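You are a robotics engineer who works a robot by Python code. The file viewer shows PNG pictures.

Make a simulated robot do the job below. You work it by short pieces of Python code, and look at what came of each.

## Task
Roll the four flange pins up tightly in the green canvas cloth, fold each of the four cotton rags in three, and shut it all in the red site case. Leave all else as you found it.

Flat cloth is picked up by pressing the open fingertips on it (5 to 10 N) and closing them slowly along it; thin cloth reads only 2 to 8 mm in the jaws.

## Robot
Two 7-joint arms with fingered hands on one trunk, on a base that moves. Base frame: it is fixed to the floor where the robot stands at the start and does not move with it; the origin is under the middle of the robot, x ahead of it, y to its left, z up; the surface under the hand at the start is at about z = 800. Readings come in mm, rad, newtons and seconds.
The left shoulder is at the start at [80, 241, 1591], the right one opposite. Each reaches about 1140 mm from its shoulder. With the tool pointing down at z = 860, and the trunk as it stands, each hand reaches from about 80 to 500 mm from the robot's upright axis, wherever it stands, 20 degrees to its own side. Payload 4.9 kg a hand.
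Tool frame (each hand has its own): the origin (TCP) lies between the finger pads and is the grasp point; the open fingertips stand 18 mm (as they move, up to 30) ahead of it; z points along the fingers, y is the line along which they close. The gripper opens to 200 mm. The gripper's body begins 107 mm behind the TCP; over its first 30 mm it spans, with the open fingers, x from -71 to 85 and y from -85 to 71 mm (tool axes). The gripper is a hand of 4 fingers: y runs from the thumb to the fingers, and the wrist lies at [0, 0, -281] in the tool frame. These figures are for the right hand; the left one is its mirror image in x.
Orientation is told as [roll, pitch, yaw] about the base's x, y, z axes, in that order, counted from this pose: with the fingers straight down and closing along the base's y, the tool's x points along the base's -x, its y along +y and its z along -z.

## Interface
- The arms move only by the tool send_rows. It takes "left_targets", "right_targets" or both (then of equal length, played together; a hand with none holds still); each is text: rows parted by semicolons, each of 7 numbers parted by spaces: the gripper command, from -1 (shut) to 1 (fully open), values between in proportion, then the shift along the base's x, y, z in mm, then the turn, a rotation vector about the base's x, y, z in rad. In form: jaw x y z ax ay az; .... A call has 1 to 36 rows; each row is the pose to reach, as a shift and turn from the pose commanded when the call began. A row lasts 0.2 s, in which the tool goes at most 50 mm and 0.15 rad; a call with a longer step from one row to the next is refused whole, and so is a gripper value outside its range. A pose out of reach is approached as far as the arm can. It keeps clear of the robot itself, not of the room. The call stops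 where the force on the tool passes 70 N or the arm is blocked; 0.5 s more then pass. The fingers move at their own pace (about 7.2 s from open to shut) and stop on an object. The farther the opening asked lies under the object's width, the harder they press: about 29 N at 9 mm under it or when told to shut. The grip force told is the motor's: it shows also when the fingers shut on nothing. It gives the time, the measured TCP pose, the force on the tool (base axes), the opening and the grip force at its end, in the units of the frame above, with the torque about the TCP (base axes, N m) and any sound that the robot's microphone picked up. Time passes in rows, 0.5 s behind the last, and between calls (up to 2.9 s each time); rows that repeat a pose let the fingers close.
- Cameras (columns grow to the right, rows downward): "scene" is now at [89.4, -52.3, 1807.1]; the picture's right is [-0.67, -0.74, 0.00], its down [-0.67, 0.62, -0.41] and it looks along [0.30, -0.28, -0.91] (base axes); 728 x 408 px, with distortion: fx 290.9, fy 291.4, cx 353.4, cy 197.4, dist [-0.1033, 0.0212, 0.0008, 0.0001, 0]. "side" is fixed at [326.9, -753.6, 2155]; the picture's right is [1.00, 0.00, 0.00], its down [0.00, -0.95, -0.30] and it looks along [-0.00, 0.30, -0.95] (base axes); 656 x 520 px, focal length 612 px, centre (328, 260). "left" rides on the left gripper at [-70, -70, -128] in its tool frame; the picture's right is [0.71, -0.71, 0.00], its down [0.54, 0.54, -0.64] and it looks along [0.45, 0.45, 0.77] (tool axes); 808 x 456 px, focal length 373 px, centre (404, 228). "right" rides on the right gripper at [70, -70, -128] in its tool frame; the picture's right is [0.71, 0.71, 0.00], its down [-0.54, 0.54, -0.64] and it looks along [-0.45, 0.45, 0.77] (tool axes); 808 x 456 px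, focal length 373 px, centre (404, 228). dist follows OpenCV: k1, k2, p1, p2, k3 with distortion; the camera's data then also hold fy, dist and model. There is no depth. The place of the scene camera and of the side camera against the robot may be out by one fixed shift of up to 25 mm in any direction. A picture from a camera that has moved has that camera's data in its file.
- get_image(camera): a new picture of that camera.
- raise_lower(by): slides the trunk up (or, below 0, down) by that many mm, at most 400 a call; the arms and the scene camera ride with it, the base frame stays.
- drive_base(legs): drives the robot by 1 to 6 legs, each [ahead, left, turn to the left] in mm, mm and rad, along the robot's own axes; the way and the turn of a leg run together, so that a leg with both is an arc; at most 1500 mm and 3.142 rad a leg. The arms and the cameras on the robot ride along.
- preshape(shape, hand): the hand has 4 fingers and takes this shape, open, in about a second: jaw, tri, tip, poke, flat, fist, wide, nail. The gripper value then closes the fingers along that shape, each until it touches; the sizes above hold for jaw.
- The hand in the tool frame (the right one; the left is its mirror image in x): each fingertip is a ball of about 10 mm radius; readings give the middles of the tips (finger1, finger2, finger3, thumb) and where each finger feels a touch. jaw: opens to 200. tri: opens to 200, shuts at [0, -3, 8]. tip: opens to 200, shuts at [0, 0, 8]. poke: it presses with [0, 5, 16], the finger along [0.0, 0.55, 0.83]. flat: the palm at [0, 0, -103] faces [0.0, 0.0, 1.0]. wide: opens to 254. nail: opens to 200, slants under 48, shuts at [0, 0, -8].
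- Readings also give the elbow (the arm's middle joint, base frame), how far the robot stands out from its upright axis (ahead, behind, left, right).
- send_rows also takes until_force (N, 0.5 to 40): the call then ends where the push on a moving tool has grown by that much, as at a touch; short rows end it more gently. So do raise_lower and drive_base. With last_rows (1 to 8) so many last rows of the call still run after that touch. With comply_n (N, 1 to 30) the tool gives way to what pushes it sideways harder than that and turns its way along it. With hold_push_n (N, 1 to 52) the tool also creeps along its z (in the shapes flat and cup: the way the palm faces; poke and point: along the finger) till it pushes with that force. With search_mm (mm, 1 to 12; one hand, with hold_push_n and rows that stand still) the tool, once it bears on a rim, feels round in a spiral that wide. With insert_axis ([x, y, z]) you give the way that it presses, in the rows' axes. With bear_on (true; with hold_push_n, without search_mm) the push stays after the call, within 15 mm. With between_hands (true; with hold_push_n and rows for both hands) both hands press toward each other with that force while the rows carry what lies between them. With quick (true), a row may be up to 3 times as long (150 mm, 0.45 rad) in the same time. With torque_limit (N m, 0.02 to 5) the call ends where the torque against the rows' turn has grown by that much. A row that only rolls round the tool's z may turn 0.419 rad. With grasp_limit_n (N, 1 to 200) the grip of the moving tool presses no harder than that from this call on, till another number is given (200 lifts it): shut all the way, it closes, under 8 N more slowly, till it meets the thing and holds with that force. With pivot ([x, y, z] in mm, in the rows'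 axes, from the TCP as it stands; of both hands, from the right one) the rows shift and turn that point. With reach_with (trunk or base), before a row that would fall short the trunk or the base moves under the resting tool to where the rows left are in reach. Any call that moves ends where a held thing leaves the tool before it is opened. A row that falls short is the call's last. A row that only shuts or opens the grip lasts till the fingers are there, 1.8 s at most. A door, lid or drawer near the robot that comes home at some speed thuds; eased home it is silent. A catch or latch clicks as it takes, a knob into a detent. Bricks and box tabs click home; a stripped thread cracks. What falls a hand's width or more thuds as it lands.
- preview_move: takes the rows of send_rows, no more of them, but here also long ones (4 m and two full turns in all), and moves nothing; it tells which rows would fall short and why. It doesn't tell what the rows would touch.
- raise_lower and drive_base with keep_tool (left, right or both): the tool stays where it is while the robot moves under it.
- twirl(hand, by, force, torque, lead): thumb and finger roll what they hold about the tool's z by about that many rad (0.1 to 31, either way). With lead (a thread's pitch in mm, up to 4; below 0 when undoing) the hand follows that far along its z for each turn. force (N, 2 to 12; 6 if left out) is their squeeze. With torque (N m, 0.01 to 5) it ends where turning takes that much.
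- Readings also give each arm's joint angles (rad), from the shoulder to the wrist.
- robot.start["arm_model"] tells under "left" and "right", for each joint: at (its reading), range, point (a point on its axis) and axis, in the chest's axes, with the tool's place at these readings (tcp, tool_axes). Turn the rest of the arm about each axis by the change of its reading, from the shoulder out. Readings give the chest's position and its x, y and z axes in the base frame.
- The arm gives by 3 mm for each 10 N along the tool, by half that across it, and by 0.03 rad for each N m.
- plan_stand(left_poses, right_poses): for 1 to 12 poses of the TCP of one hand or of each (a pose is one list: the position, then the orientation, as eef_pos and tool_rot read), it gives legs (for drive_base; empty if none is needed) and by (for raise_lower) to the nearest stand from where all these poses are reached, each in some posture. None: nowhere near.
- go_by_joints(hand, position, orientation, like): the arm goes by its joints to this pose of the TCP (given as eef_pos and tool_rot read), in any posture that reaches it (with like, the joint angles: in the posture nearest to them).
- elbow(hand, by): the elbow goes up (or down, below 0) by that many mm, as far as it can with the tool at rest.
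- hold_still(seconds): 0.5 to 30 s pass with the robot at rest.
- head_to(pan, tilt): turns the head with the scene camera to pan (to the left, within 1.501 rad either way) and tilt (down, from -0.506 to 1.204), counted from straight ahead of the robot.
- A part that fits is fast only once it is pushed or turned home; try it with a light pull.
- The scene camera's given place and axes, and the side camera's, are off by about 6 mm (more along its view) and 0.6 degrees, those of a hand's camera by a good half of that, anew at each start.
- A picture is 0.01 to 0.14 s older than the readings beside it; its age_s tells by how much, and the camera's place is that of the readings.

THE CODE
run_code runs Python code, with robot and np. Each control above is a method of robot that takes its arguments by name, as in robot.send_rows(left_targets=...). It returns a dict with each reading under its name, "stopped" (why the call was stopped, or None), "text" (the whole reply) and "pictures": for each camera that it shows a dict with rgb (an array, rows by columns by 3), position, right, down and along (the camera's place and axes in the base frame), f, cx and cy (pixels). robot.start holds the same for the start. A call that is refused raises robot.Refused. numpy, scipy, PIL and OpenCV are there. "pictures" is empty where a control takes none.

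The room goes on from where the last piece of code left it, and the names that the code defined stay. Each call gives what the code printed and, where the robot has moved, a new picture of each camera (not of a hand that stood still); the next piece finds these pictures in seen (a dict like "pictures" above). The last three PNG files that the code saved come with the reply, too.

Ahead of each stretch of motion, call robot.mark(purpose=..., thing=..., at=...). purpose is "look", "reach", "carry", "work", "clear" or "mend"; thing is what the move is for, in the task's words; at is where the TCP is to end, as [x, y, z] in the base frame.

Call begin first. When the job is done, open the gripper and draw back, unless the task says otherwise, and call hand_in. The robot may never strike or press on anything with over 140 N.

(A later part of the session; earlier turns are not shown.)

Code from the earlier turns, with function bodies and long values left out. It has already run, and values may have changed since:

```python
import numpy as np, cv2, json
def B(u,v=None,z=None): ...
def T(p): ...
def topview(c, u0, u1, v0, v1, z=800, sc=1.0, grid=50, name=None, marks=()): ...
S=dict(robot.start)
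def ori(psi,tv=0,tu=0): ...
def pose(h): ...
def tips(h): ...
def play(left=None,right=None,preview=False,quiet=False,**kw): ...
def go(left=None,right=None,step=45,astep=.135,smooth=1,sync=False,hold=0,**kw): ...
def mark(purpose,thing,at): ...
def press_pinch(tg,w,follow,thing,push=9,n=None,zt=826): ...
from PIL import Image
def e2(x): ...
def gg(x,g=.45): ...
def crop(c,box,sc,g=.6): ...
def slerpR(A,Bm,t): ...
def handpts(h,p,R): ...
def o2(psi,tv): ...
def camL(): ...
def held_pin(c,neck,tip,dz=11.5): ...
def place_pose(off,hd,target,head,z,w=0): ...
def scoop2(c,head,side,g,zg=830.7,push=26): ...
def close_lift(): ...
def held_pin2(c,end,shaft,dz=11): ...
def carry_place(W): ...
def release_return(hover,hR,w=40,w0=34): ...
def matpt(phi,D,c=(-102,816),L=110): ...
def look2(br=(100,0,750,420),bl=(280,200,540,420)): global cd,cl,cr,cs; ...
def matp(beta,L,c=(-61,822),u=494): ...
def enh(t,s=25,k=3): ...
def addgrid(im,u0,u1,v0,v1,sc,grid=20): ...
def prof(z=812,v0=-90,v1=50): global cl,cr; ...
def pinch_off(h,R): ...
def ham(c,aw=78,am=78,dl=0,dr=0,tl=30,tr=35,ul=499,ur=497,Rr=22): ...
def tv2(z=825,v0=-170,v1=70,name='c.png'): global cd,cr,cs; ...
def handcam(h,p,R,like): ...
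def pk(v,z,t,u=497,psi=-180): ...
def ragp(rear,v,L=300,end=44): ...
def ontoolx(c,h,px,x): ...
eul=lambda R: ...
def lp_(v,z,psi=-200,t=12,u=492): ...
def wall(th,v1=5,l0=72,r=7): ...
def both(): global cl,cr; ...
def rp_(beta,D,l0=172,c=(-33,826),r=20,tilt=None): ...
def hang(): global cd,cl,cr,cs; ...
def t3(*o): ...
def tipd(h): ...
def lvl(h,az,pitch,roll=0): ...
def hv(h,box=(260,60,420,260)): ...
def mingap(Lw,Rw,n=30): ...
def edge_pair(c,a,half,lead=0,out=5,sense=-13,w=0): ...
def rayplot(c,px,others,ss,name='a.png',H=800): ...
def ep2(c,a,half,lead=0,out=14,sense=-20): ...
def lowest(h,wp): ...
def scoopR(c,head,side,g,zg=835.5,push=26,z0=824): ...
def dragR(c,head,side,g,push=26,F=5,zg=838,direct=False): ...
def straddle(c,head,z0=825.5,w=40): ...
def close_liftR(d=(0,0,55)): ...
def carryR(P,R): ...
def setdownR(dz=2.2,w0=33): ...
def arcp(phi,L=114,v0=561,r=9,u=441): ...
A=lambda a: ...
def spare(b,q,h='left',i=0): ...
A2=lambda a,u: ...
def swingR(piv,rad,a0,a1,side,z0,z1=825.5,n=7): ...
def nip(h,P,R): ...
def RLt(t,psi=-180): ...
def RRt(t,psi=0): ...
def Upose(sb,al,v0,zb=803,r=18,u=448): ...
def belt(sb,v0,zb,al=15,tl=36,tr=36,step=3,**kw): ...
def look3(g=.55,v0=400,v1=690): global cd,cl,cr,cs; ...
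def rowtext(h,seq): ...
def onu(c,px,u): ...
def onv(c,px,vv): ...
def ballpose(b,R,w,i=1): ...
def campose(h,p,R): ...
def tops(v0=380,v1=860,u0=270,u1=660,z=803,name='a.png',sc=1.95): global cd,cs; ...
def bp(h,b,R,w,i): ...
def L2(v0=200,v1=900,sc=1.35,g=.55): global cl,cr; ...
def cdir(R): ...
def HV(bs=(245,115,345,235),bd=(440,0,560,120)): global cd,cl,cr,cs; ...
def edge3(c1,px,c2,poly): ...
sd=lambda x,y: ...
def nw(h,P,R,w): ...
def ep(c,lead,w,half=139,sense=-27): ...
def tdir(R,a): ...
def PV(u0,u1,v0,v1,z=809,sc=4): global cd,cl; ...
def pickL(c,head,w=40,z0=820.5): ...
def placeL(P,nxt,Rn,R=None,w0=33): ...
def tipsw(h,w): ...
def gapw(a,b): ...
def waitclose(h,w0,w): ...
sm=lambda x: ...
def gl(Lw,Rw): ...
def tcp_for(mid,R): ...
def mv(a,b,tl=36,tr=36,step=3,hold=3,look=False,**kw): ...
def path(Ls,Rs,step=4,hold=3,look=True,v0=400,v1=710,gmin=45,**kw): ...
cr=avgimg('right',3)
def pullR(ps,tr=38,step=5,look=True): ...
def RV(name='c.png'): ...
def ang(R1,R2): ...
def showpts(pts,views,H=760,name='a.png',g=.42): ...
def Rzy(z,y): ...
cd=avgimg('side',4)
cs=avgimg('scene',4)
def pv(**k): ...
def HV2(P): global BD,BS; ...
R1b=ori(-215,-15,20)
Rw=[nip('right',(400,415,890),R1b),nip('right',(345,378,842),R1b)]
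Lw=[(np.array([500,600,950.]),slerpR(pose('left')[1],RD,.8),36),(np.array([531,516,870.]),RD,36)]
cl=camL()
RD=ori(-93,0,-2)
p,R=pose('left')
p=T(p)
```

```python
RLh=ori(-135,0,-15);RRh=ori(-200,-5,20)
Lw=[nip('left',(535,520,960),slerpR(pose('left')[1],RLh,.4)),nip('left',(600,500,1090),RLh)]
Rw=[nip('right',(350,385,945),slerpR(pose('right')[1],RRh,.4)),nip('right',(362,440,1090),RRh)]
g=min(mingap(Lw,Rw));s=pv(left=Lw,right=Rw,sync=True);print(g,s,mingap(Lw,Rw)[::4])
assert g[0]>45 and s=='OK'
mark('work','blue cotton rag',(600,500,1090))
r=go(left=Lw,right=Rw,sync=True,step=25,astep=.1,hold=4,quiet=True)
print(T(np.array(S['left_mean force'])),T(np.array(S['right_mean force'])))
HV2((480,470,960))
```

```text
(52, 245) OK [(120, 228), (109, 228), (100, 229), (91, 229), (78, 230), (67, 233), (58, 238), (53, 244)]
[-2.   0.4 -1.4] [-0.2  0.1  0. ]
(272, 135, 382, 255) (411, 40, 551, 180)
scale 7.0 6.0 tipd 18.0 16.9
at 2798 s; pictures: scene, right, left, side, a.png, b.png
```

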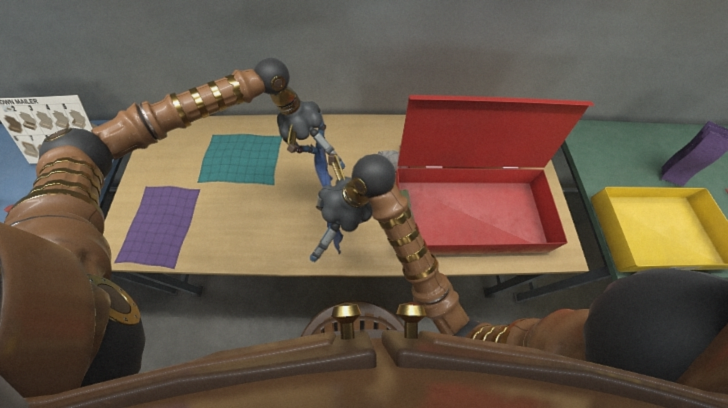

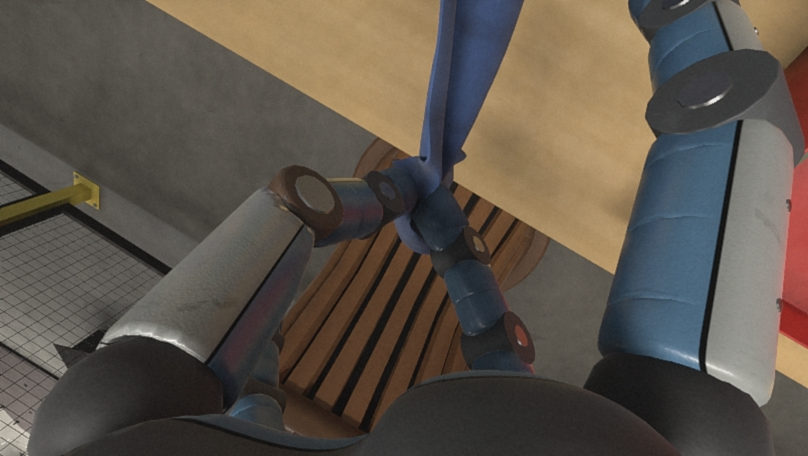

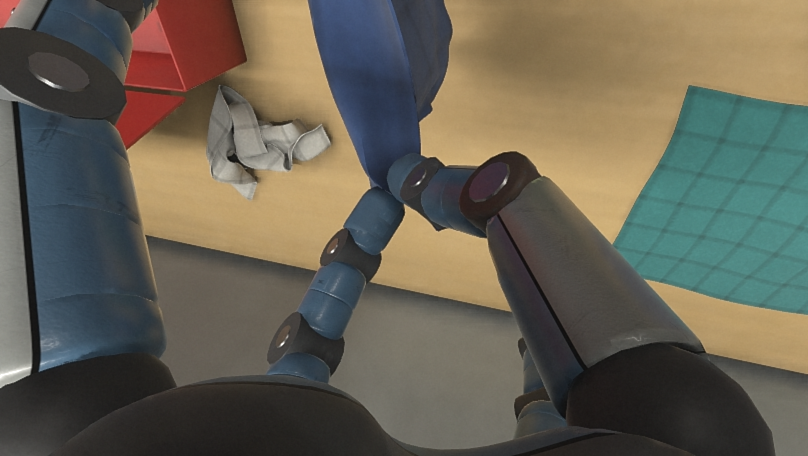

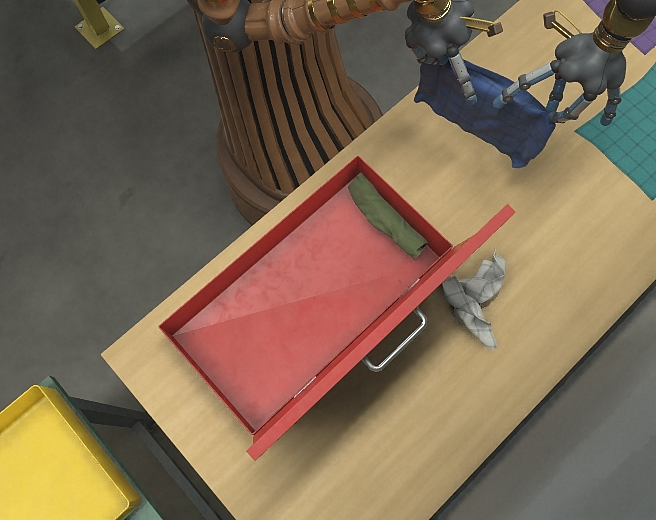

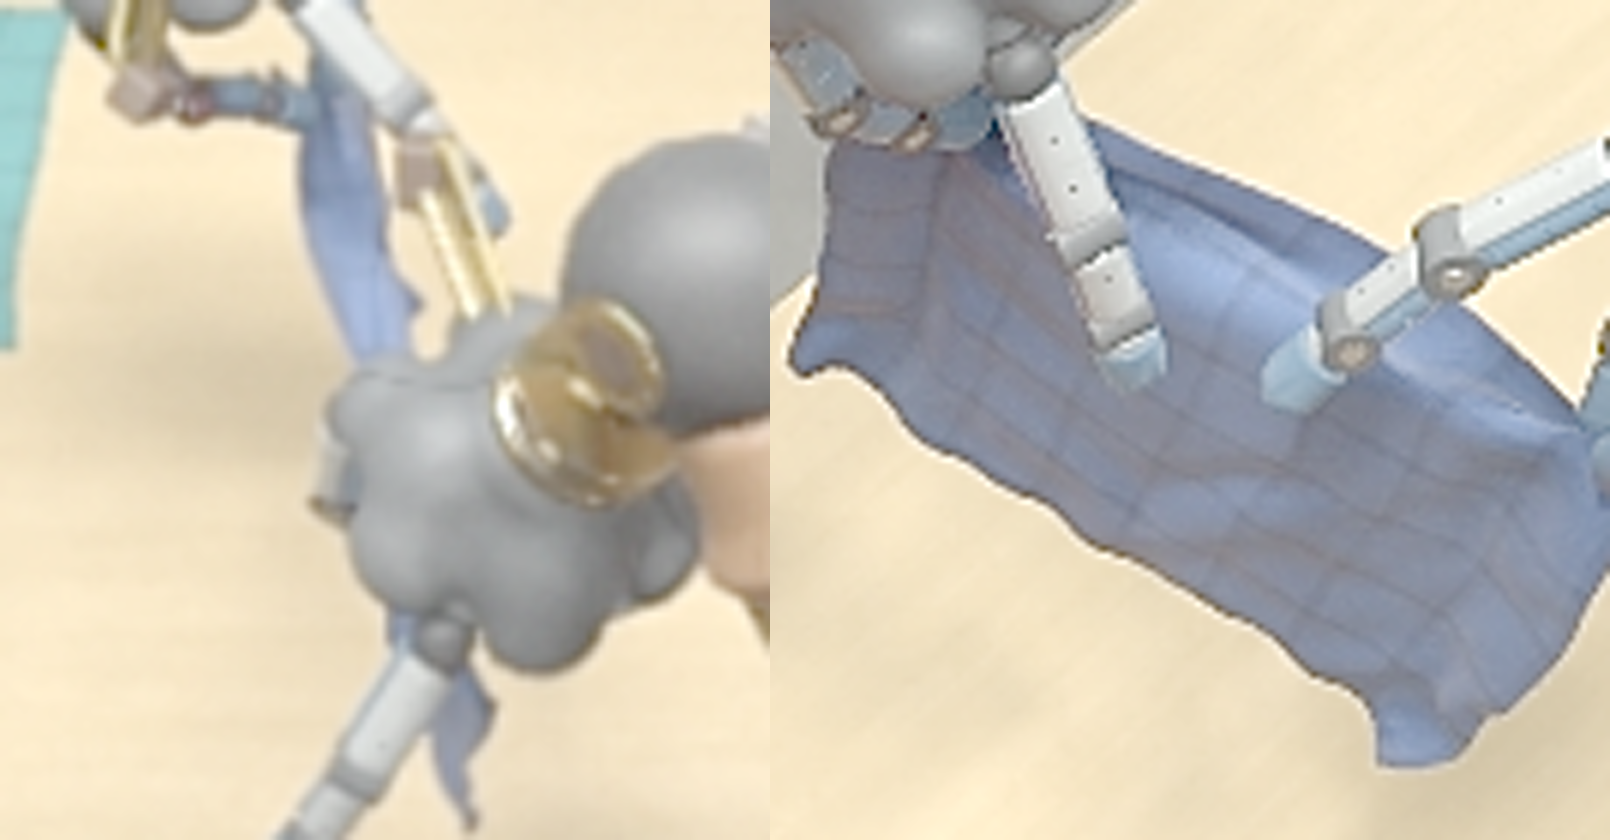

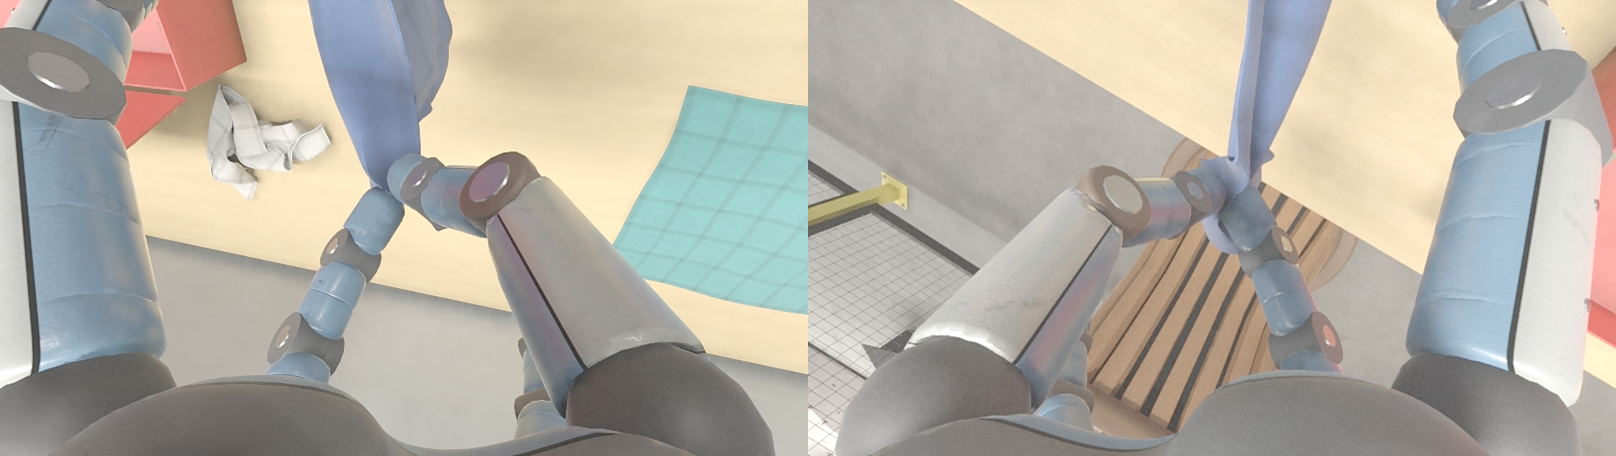

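```python
_hp=handpts
def handpts(h,p,R):
    s=-1 if h=='left' else 1
    ex=np.array([[70*s,-70,-128],[70*s,-70,-160],[45*s,-45,-185],[0,0,-150],[0,0,-200]],float)
    return np.vstack([_hp(h,p,R),T(ex@R.T+B(np.array(p,float)))])
RLa=ori(-150,0,-8);RRa=ori(-152,0,8)
def pu(v,z,ul=606,ur=354,dv=0): return nip('left',(ul,v+dv,z),RLa),nip('right',(ur,v,z),RRa)
seq=[pu(365,1050,603,356,-10),pu(390,1005,dv=-12),pu(470,945,dv=-15),pu(550,880,dv=-18),pu(615,832,dv=-20)]
Lw=[s[0] for s in seq];Rw=[s[1] for s in seq]
g=mingap(Lw,Rw);s=pv(left=Lw,right=Rw,sync=True);print(g[::3],s,lowest('left',Lw[-1]),lowest('right',Rw[-1]))
```

```text
[(55, 244), (44, 243), (57, 243), (85, 245), (89, 249), (92, 252), (92, 252), (93, 252), (93, 252), (93, 252)] OK [842, 835, 826, 829] [841, 831, 825, 833]
at 2798 s; pictures: scene, side
```

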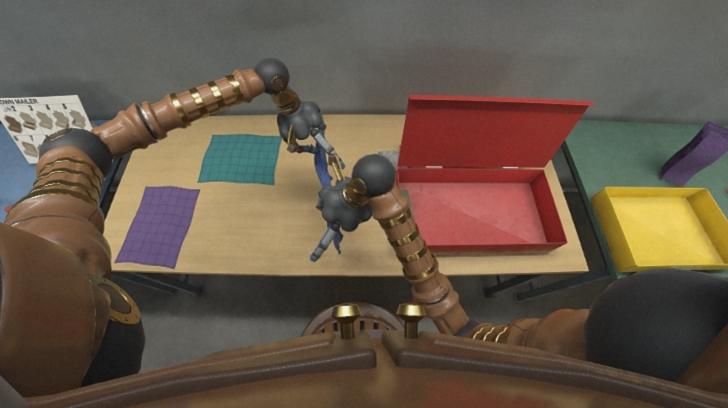

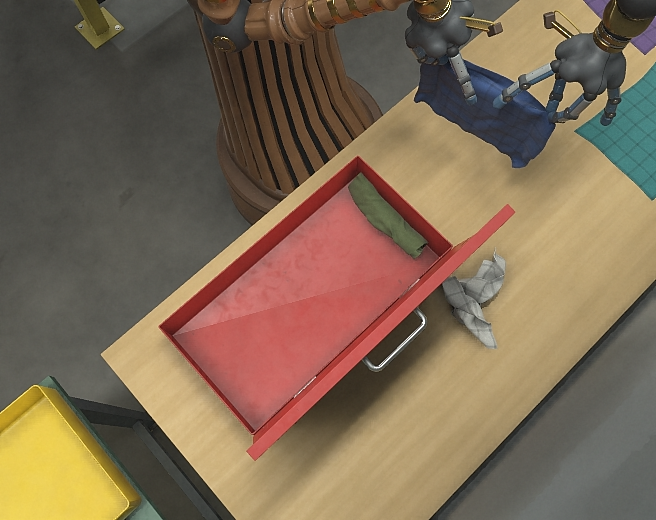

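```python
RLa=ori(-140,0,-8)
seq=[(nip('left',(604,450,1075),ori(-128,0,-15)),nip('right',(360,395,1075),RRa)),pu(365,1035,603,356,22),pu(400,995,dv=22),pu(470,940,dv=22),pu(545,878,dv=22),pu(605,832,dv=22)]
Lw=[s[0] for s in seq];Rw=[s[1] for s in seq]
g=mingap(Lw,Rw);s=pv(left=Lw,right=Rw,sync=True);print(g[::2],s,lowest('left',Lw[-1]),lowest('right',Rw[-1]))
assert min(g)[0]>=45 and s=='OK'
mark('work','blue cotton rag',(354,605,838))
r=go(left=Lw,right=Rw,sync=True,step=22,astep=.1,hold=2,quiet=True)
print(T(np.array(S['left_mean force'])),T(np.array(S['right_mean force'])))
L2(300,800,1.85)
```

```text
[(56, 244), (50, 245), (53, 246), (62, 247), (80, 248), (94, 249), (90, 248), (89, 249), (91, 252), (92, 252), (92, 252), (92, 252), (92, 252), (92, 252), (92, 252)] right hand would fall short: row 6, 7, 8 (row 6: joint 1, 6 at its end (1 is at the shoulder); short by 6.0 mm and 0.122 rad; another posture of the arm reaches the last pose; with reach_with the robot looks for a place from which the rows are in reach) [844, 834, 824, 830] [841, 831, 825, 833]
Traceback (most recent call last):
  File "code627", line 5, in <module>
    assert min(g)[0]>=45 and s=='OK'
           ^^^^^^^^^^^^^^^^^^^^^^^^^
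AssertionError
at 2798 s; pictures: scene, side
```

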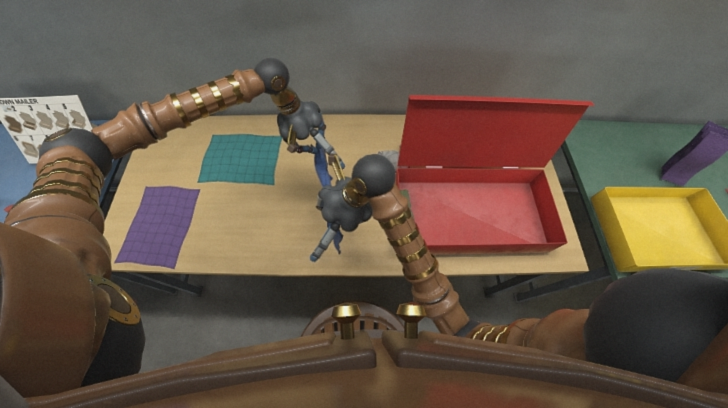

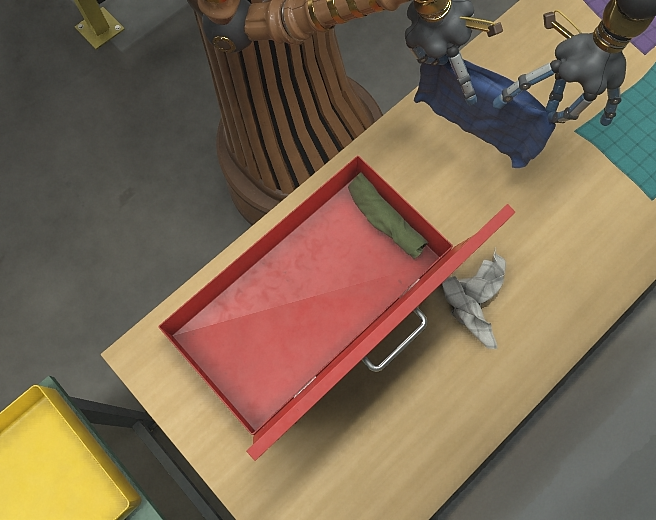

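```python
RRb=ori(-152,-5,22)
seq=[(nip('left',(604,450,1060),ori(-128,0,-15)),nip('right',(360,395,1060),RRb)),(nip('left',(603,390,1030),RLa),nip('right',(356,368,1030),RRb)),(nip('left',(606,425,992),RLa),nip('right',(354,403,992),slerpR(RRb,RRa,.5))),pu(470,940,dv=22),pu(545,878,dv=22),pu(605,832,dv=22)]
Lw=[s[0] for s in seq];Rw=[s[1] for s in seq]
g=mingap(Lw,Rw);s=pv(left=Lw,right=Rw,sync=True);print(min(g),s)
assert min(g)[0]>=45 and s=='OK'
mark('work','blue cotton rag',(354,605,838))
r=go(left=Lw,right=Rw,sync=True,step=22,astep=.1,hold=2,quiet=True)
print(T(np.array(S['left_mean force'])),T(np.array(S['right_mean force'])))
L2(300,800,1.85)
```

```text
(51, 245) OK
[-4.5  0.  -0.8] [2.8 0.1 0.2]
[[611.0930231557203, 620.3273384624588, 833.7318691913056], [599.6923079823941, 633.488949946621, 829.0365868061173]] [[363.045494075686, 599.2626945114665, 832.1022250616777], [347.534836319279, 608.3899641400283, 833.8378647394761]] [-4.5 -0.2 -0.8] [ 2.8 -0.3  0.7]
at 2804 s; pictures: scene, right, left, side, a.png, b.png
```

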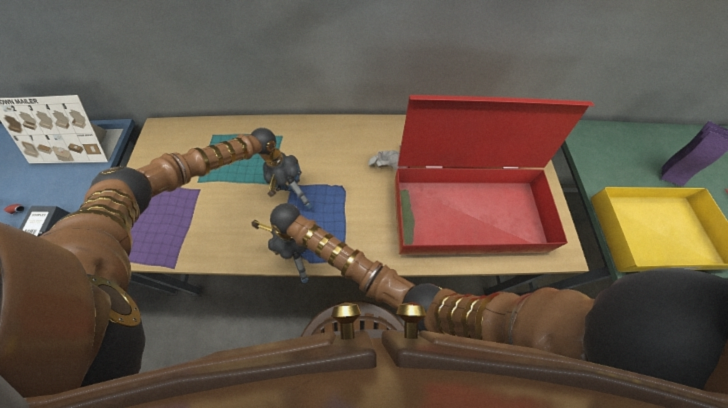

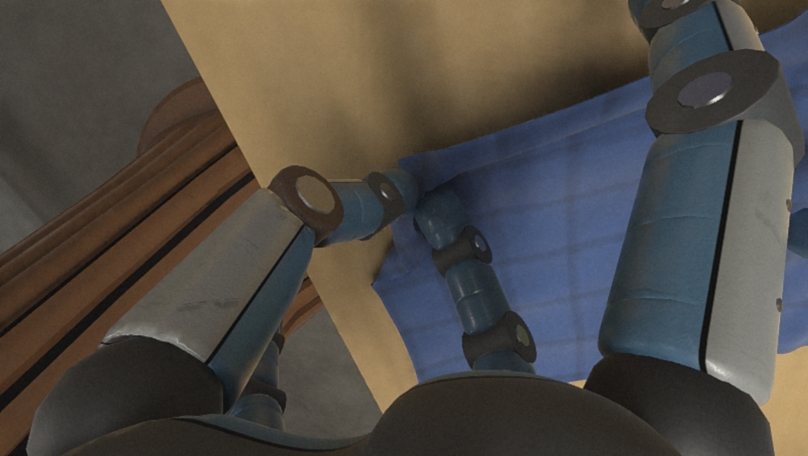

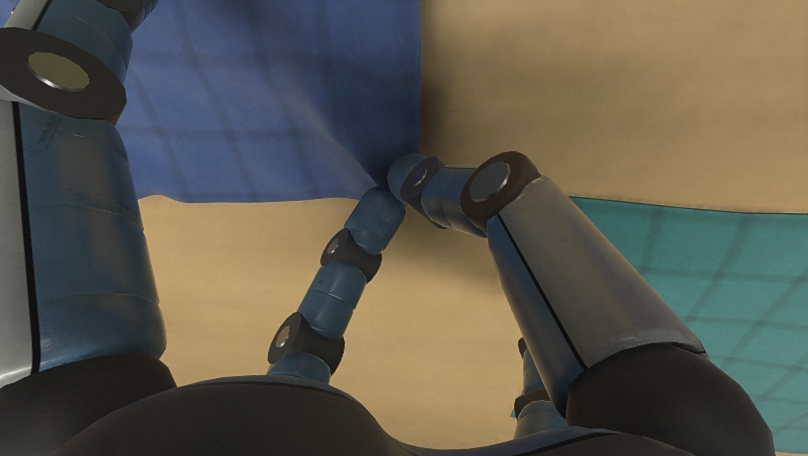

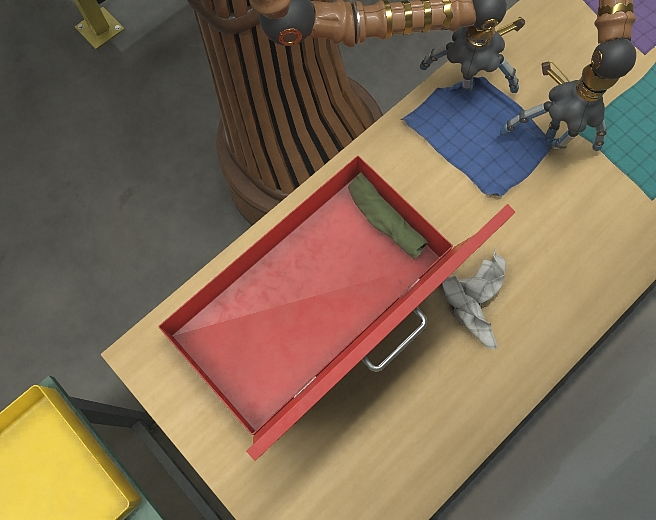

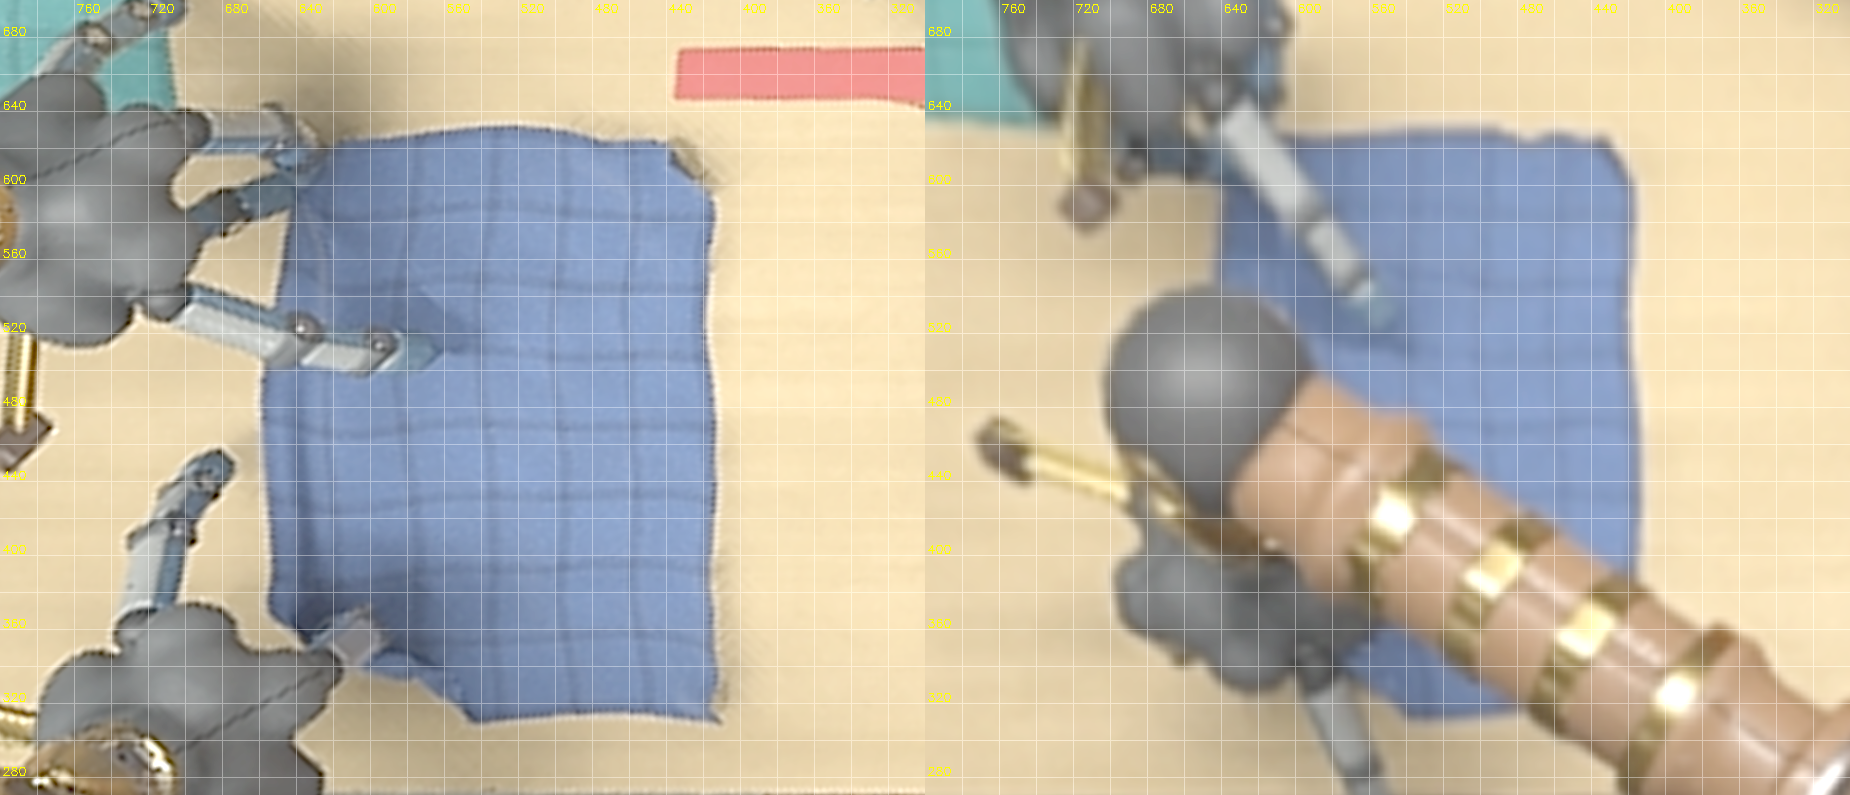

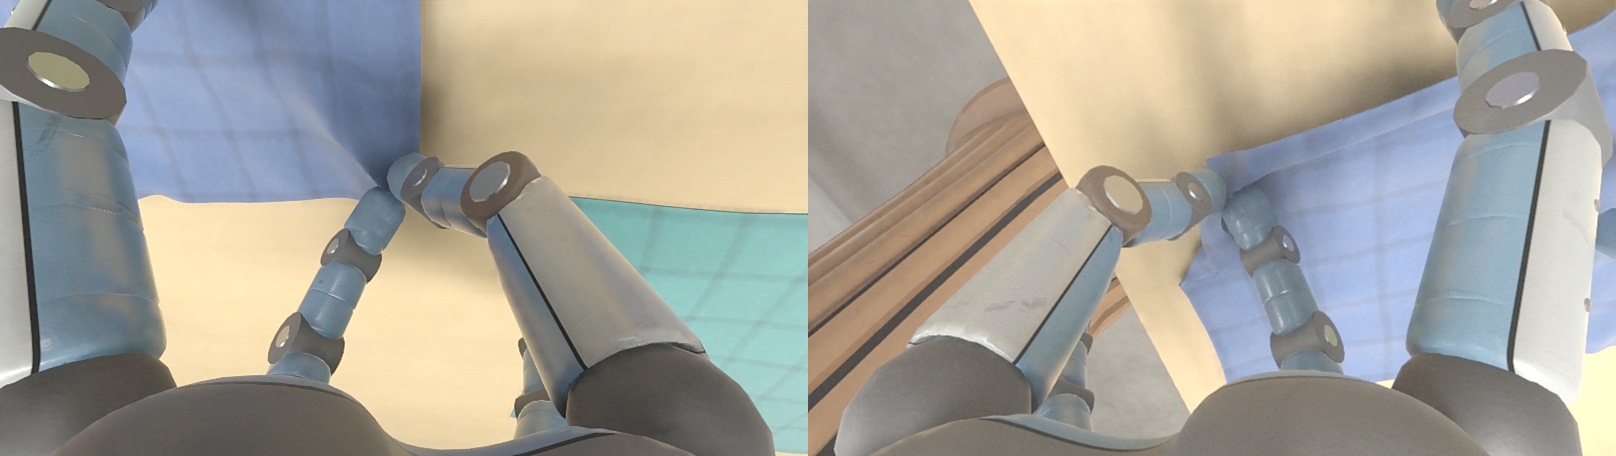

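```python
Image.fromarray(crop(cr,(300,90,560,340),4.5,.35)).save('a.png')
Image.fromarray(crop(cd,(425,55,510,120),13,.45)).save('b.png')
Image.fromarray(np.hstack([crop(cd,(475,175,520,205),20,.45),crop(cs,(325,175,355,205),20,.45)])).save('c.png')
```

```text
at 2804 s; pictures: a.png, b.png, c.png
```

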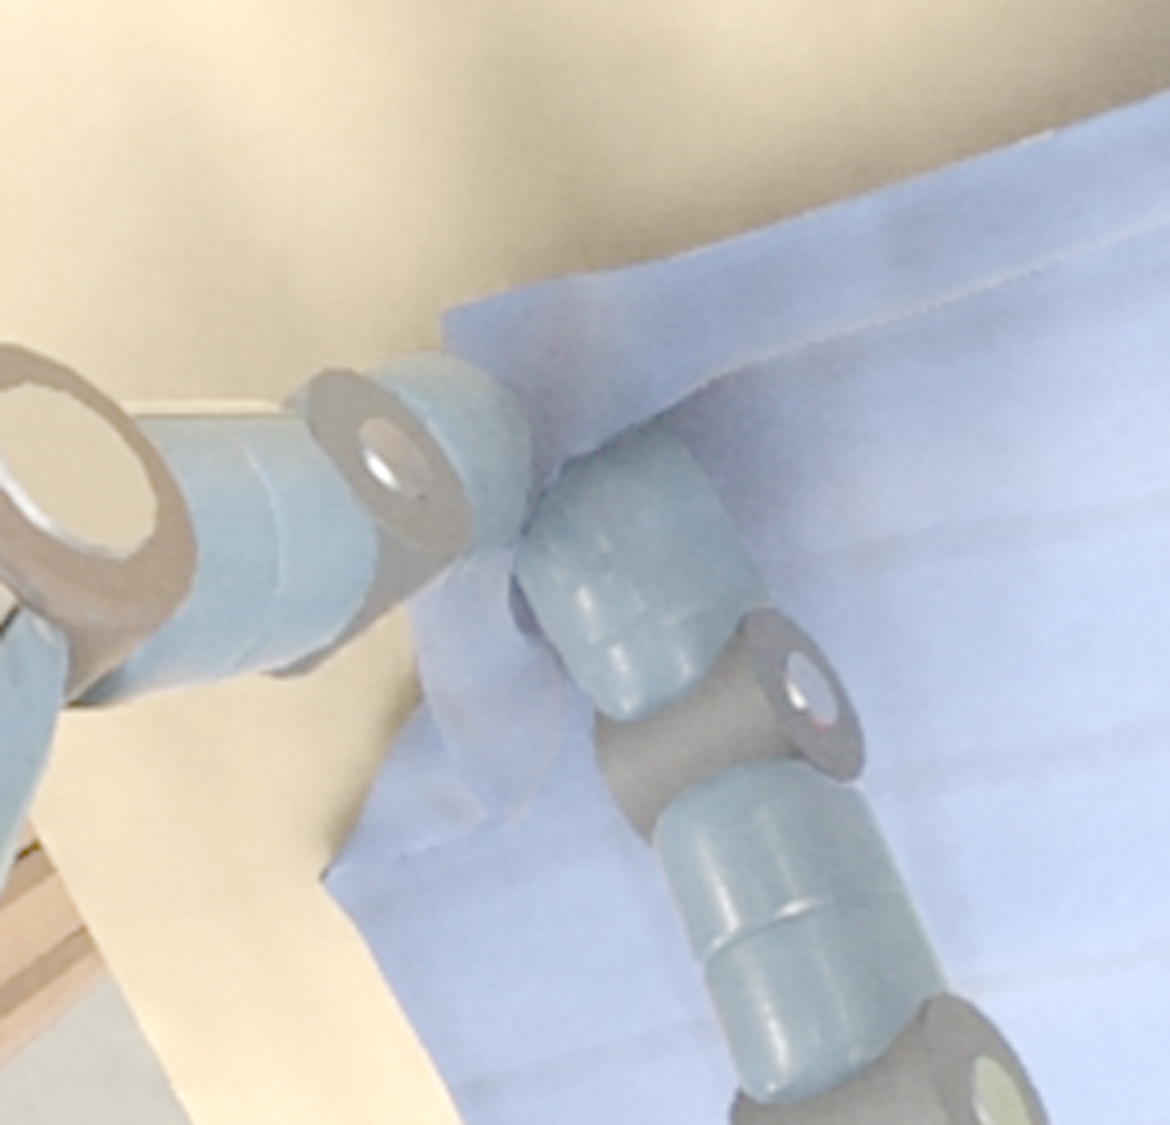

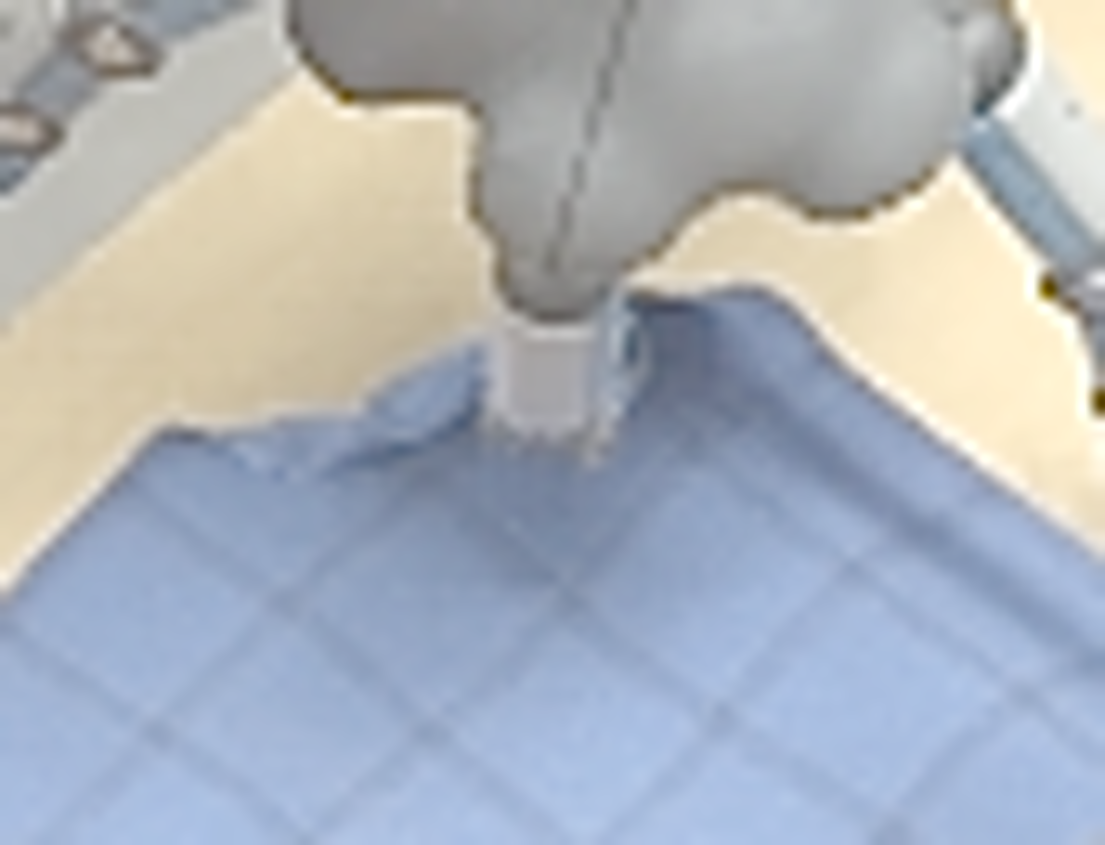

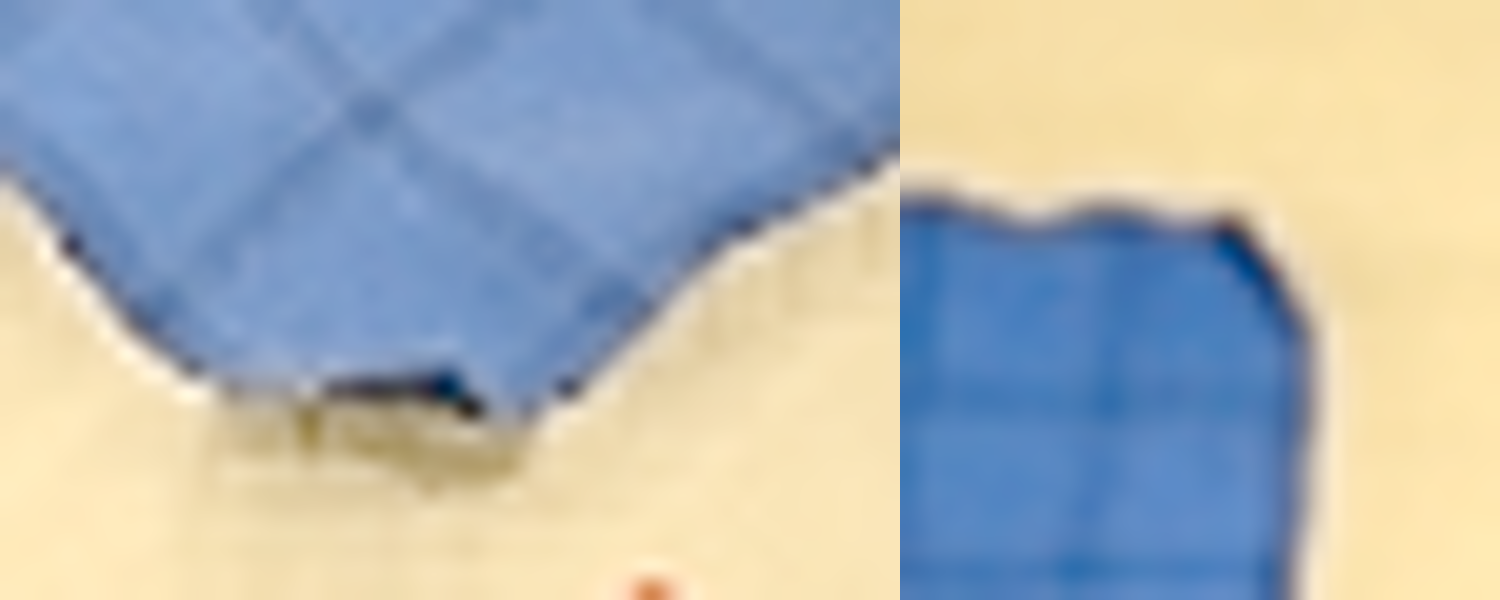

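```python
pl,Rl=pose('left');pl=T(pl);pr,Rr=pose('right');pr=T(pr)
mark('clear','blue cotton rag',(600,640,930))
fb=tips('right')[1]
Lr=[(pl+[-1,0,-2],Rl,10),(pl+[-2,0,-3],Rl,20),(pl+[-2,0,-3],Rl,30),(pl+[-2,0,0],Rl,36),(pl+[-2,0,10],Rl,38),(pl+[0,3,30],Rl,40)]
Rr_=[bp('right',fb+np.array([1,0,-d]),Rr,w,1) for d,w in ((2,6),(5,12),(8,18),(10,24),(11,28),(12,30))]
r=play(left=Lr,right=Rr_,quiet=True)
print(tips('right').round().tolist())
L2(300,800,1.85)
```

```text
[[479.0, 686.0, 852.0], [361.0, 600.0, 820.0], [221.0, 551.0, 835.0], [339.0, 642.0, 826.0]]
[[625.782080582232, 605.52960538166, 864.3138969233624], [588.2231505692185, 651.1114711326353, 858.9027703366324]] [[361.46966366893645, 599.811732992204, 819.953149174552], [339.27480015876745, 642.1672089240496, 826.0360508137214]] [-1.2  1.  -1.4] [-0.5 -0.7  0.6]
at 2806 s; pictures: scene, right, left, side, a.png, b.png
```

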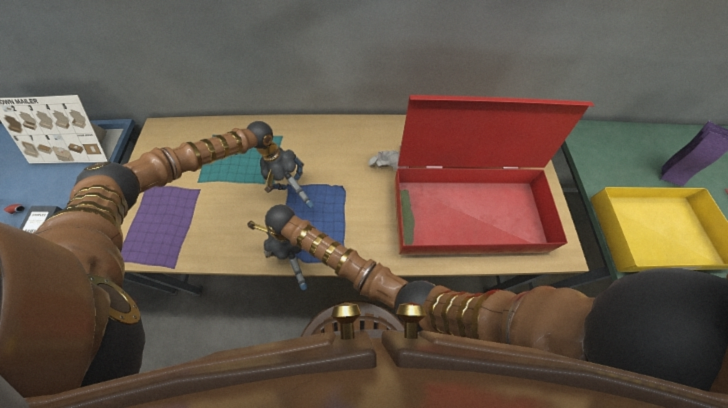

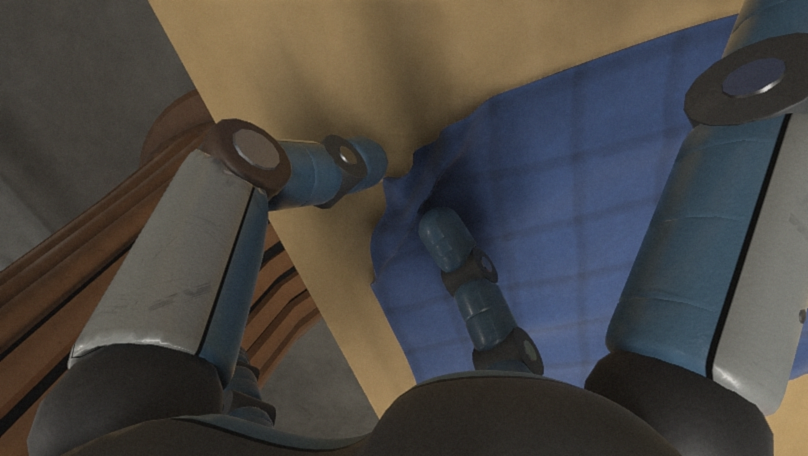

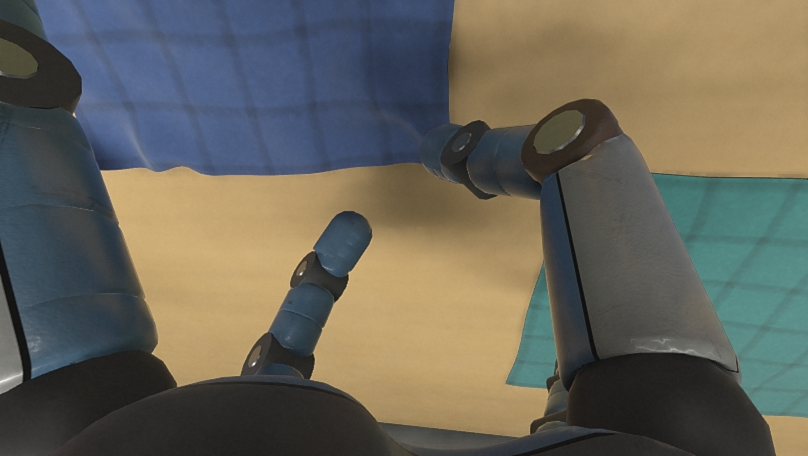

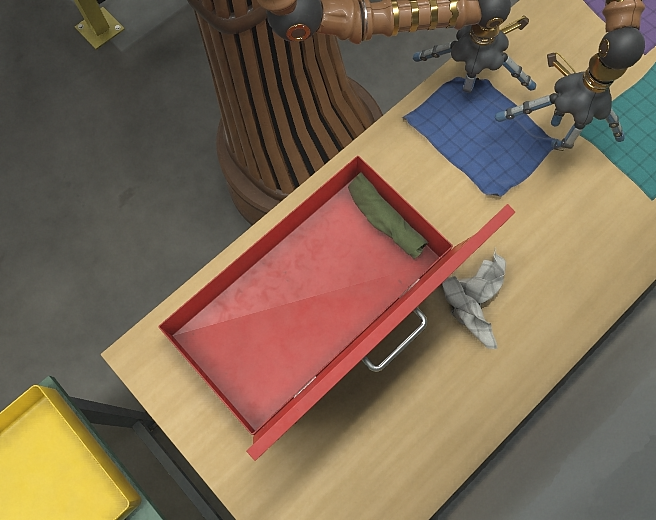

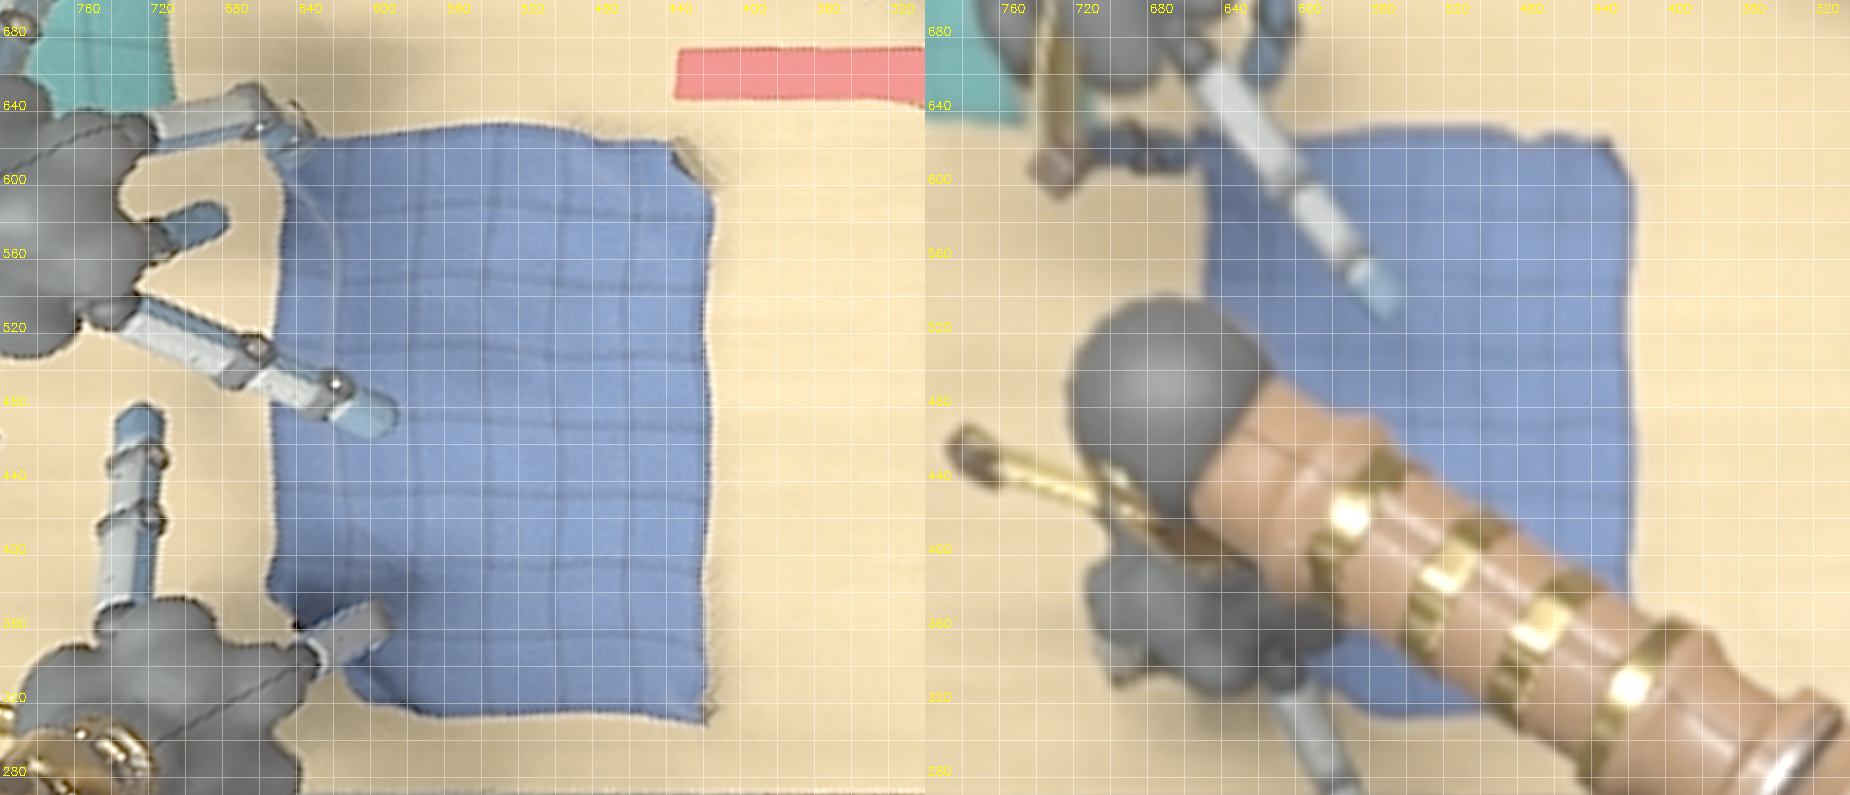

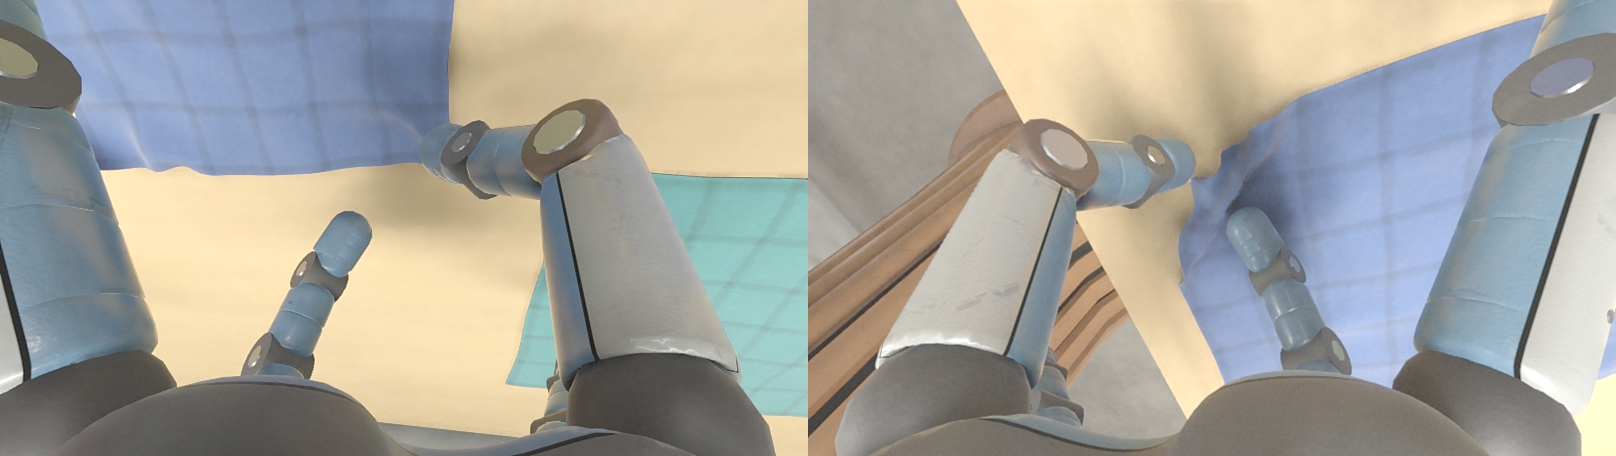

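```python
Image.fromarray(crop(cr,(320,70,540,320),4.5,.3)).save('a.png')
Image.fromarray(gg(topview(cr,290,420,540,690,z=805,sc=7,grid=10),.35)).save('b.png')
print(T(np.array(cr['position'])))
```

```text
[379.7 696.3 971.1]
at 2806 s; pictures: a.png, b.png
```

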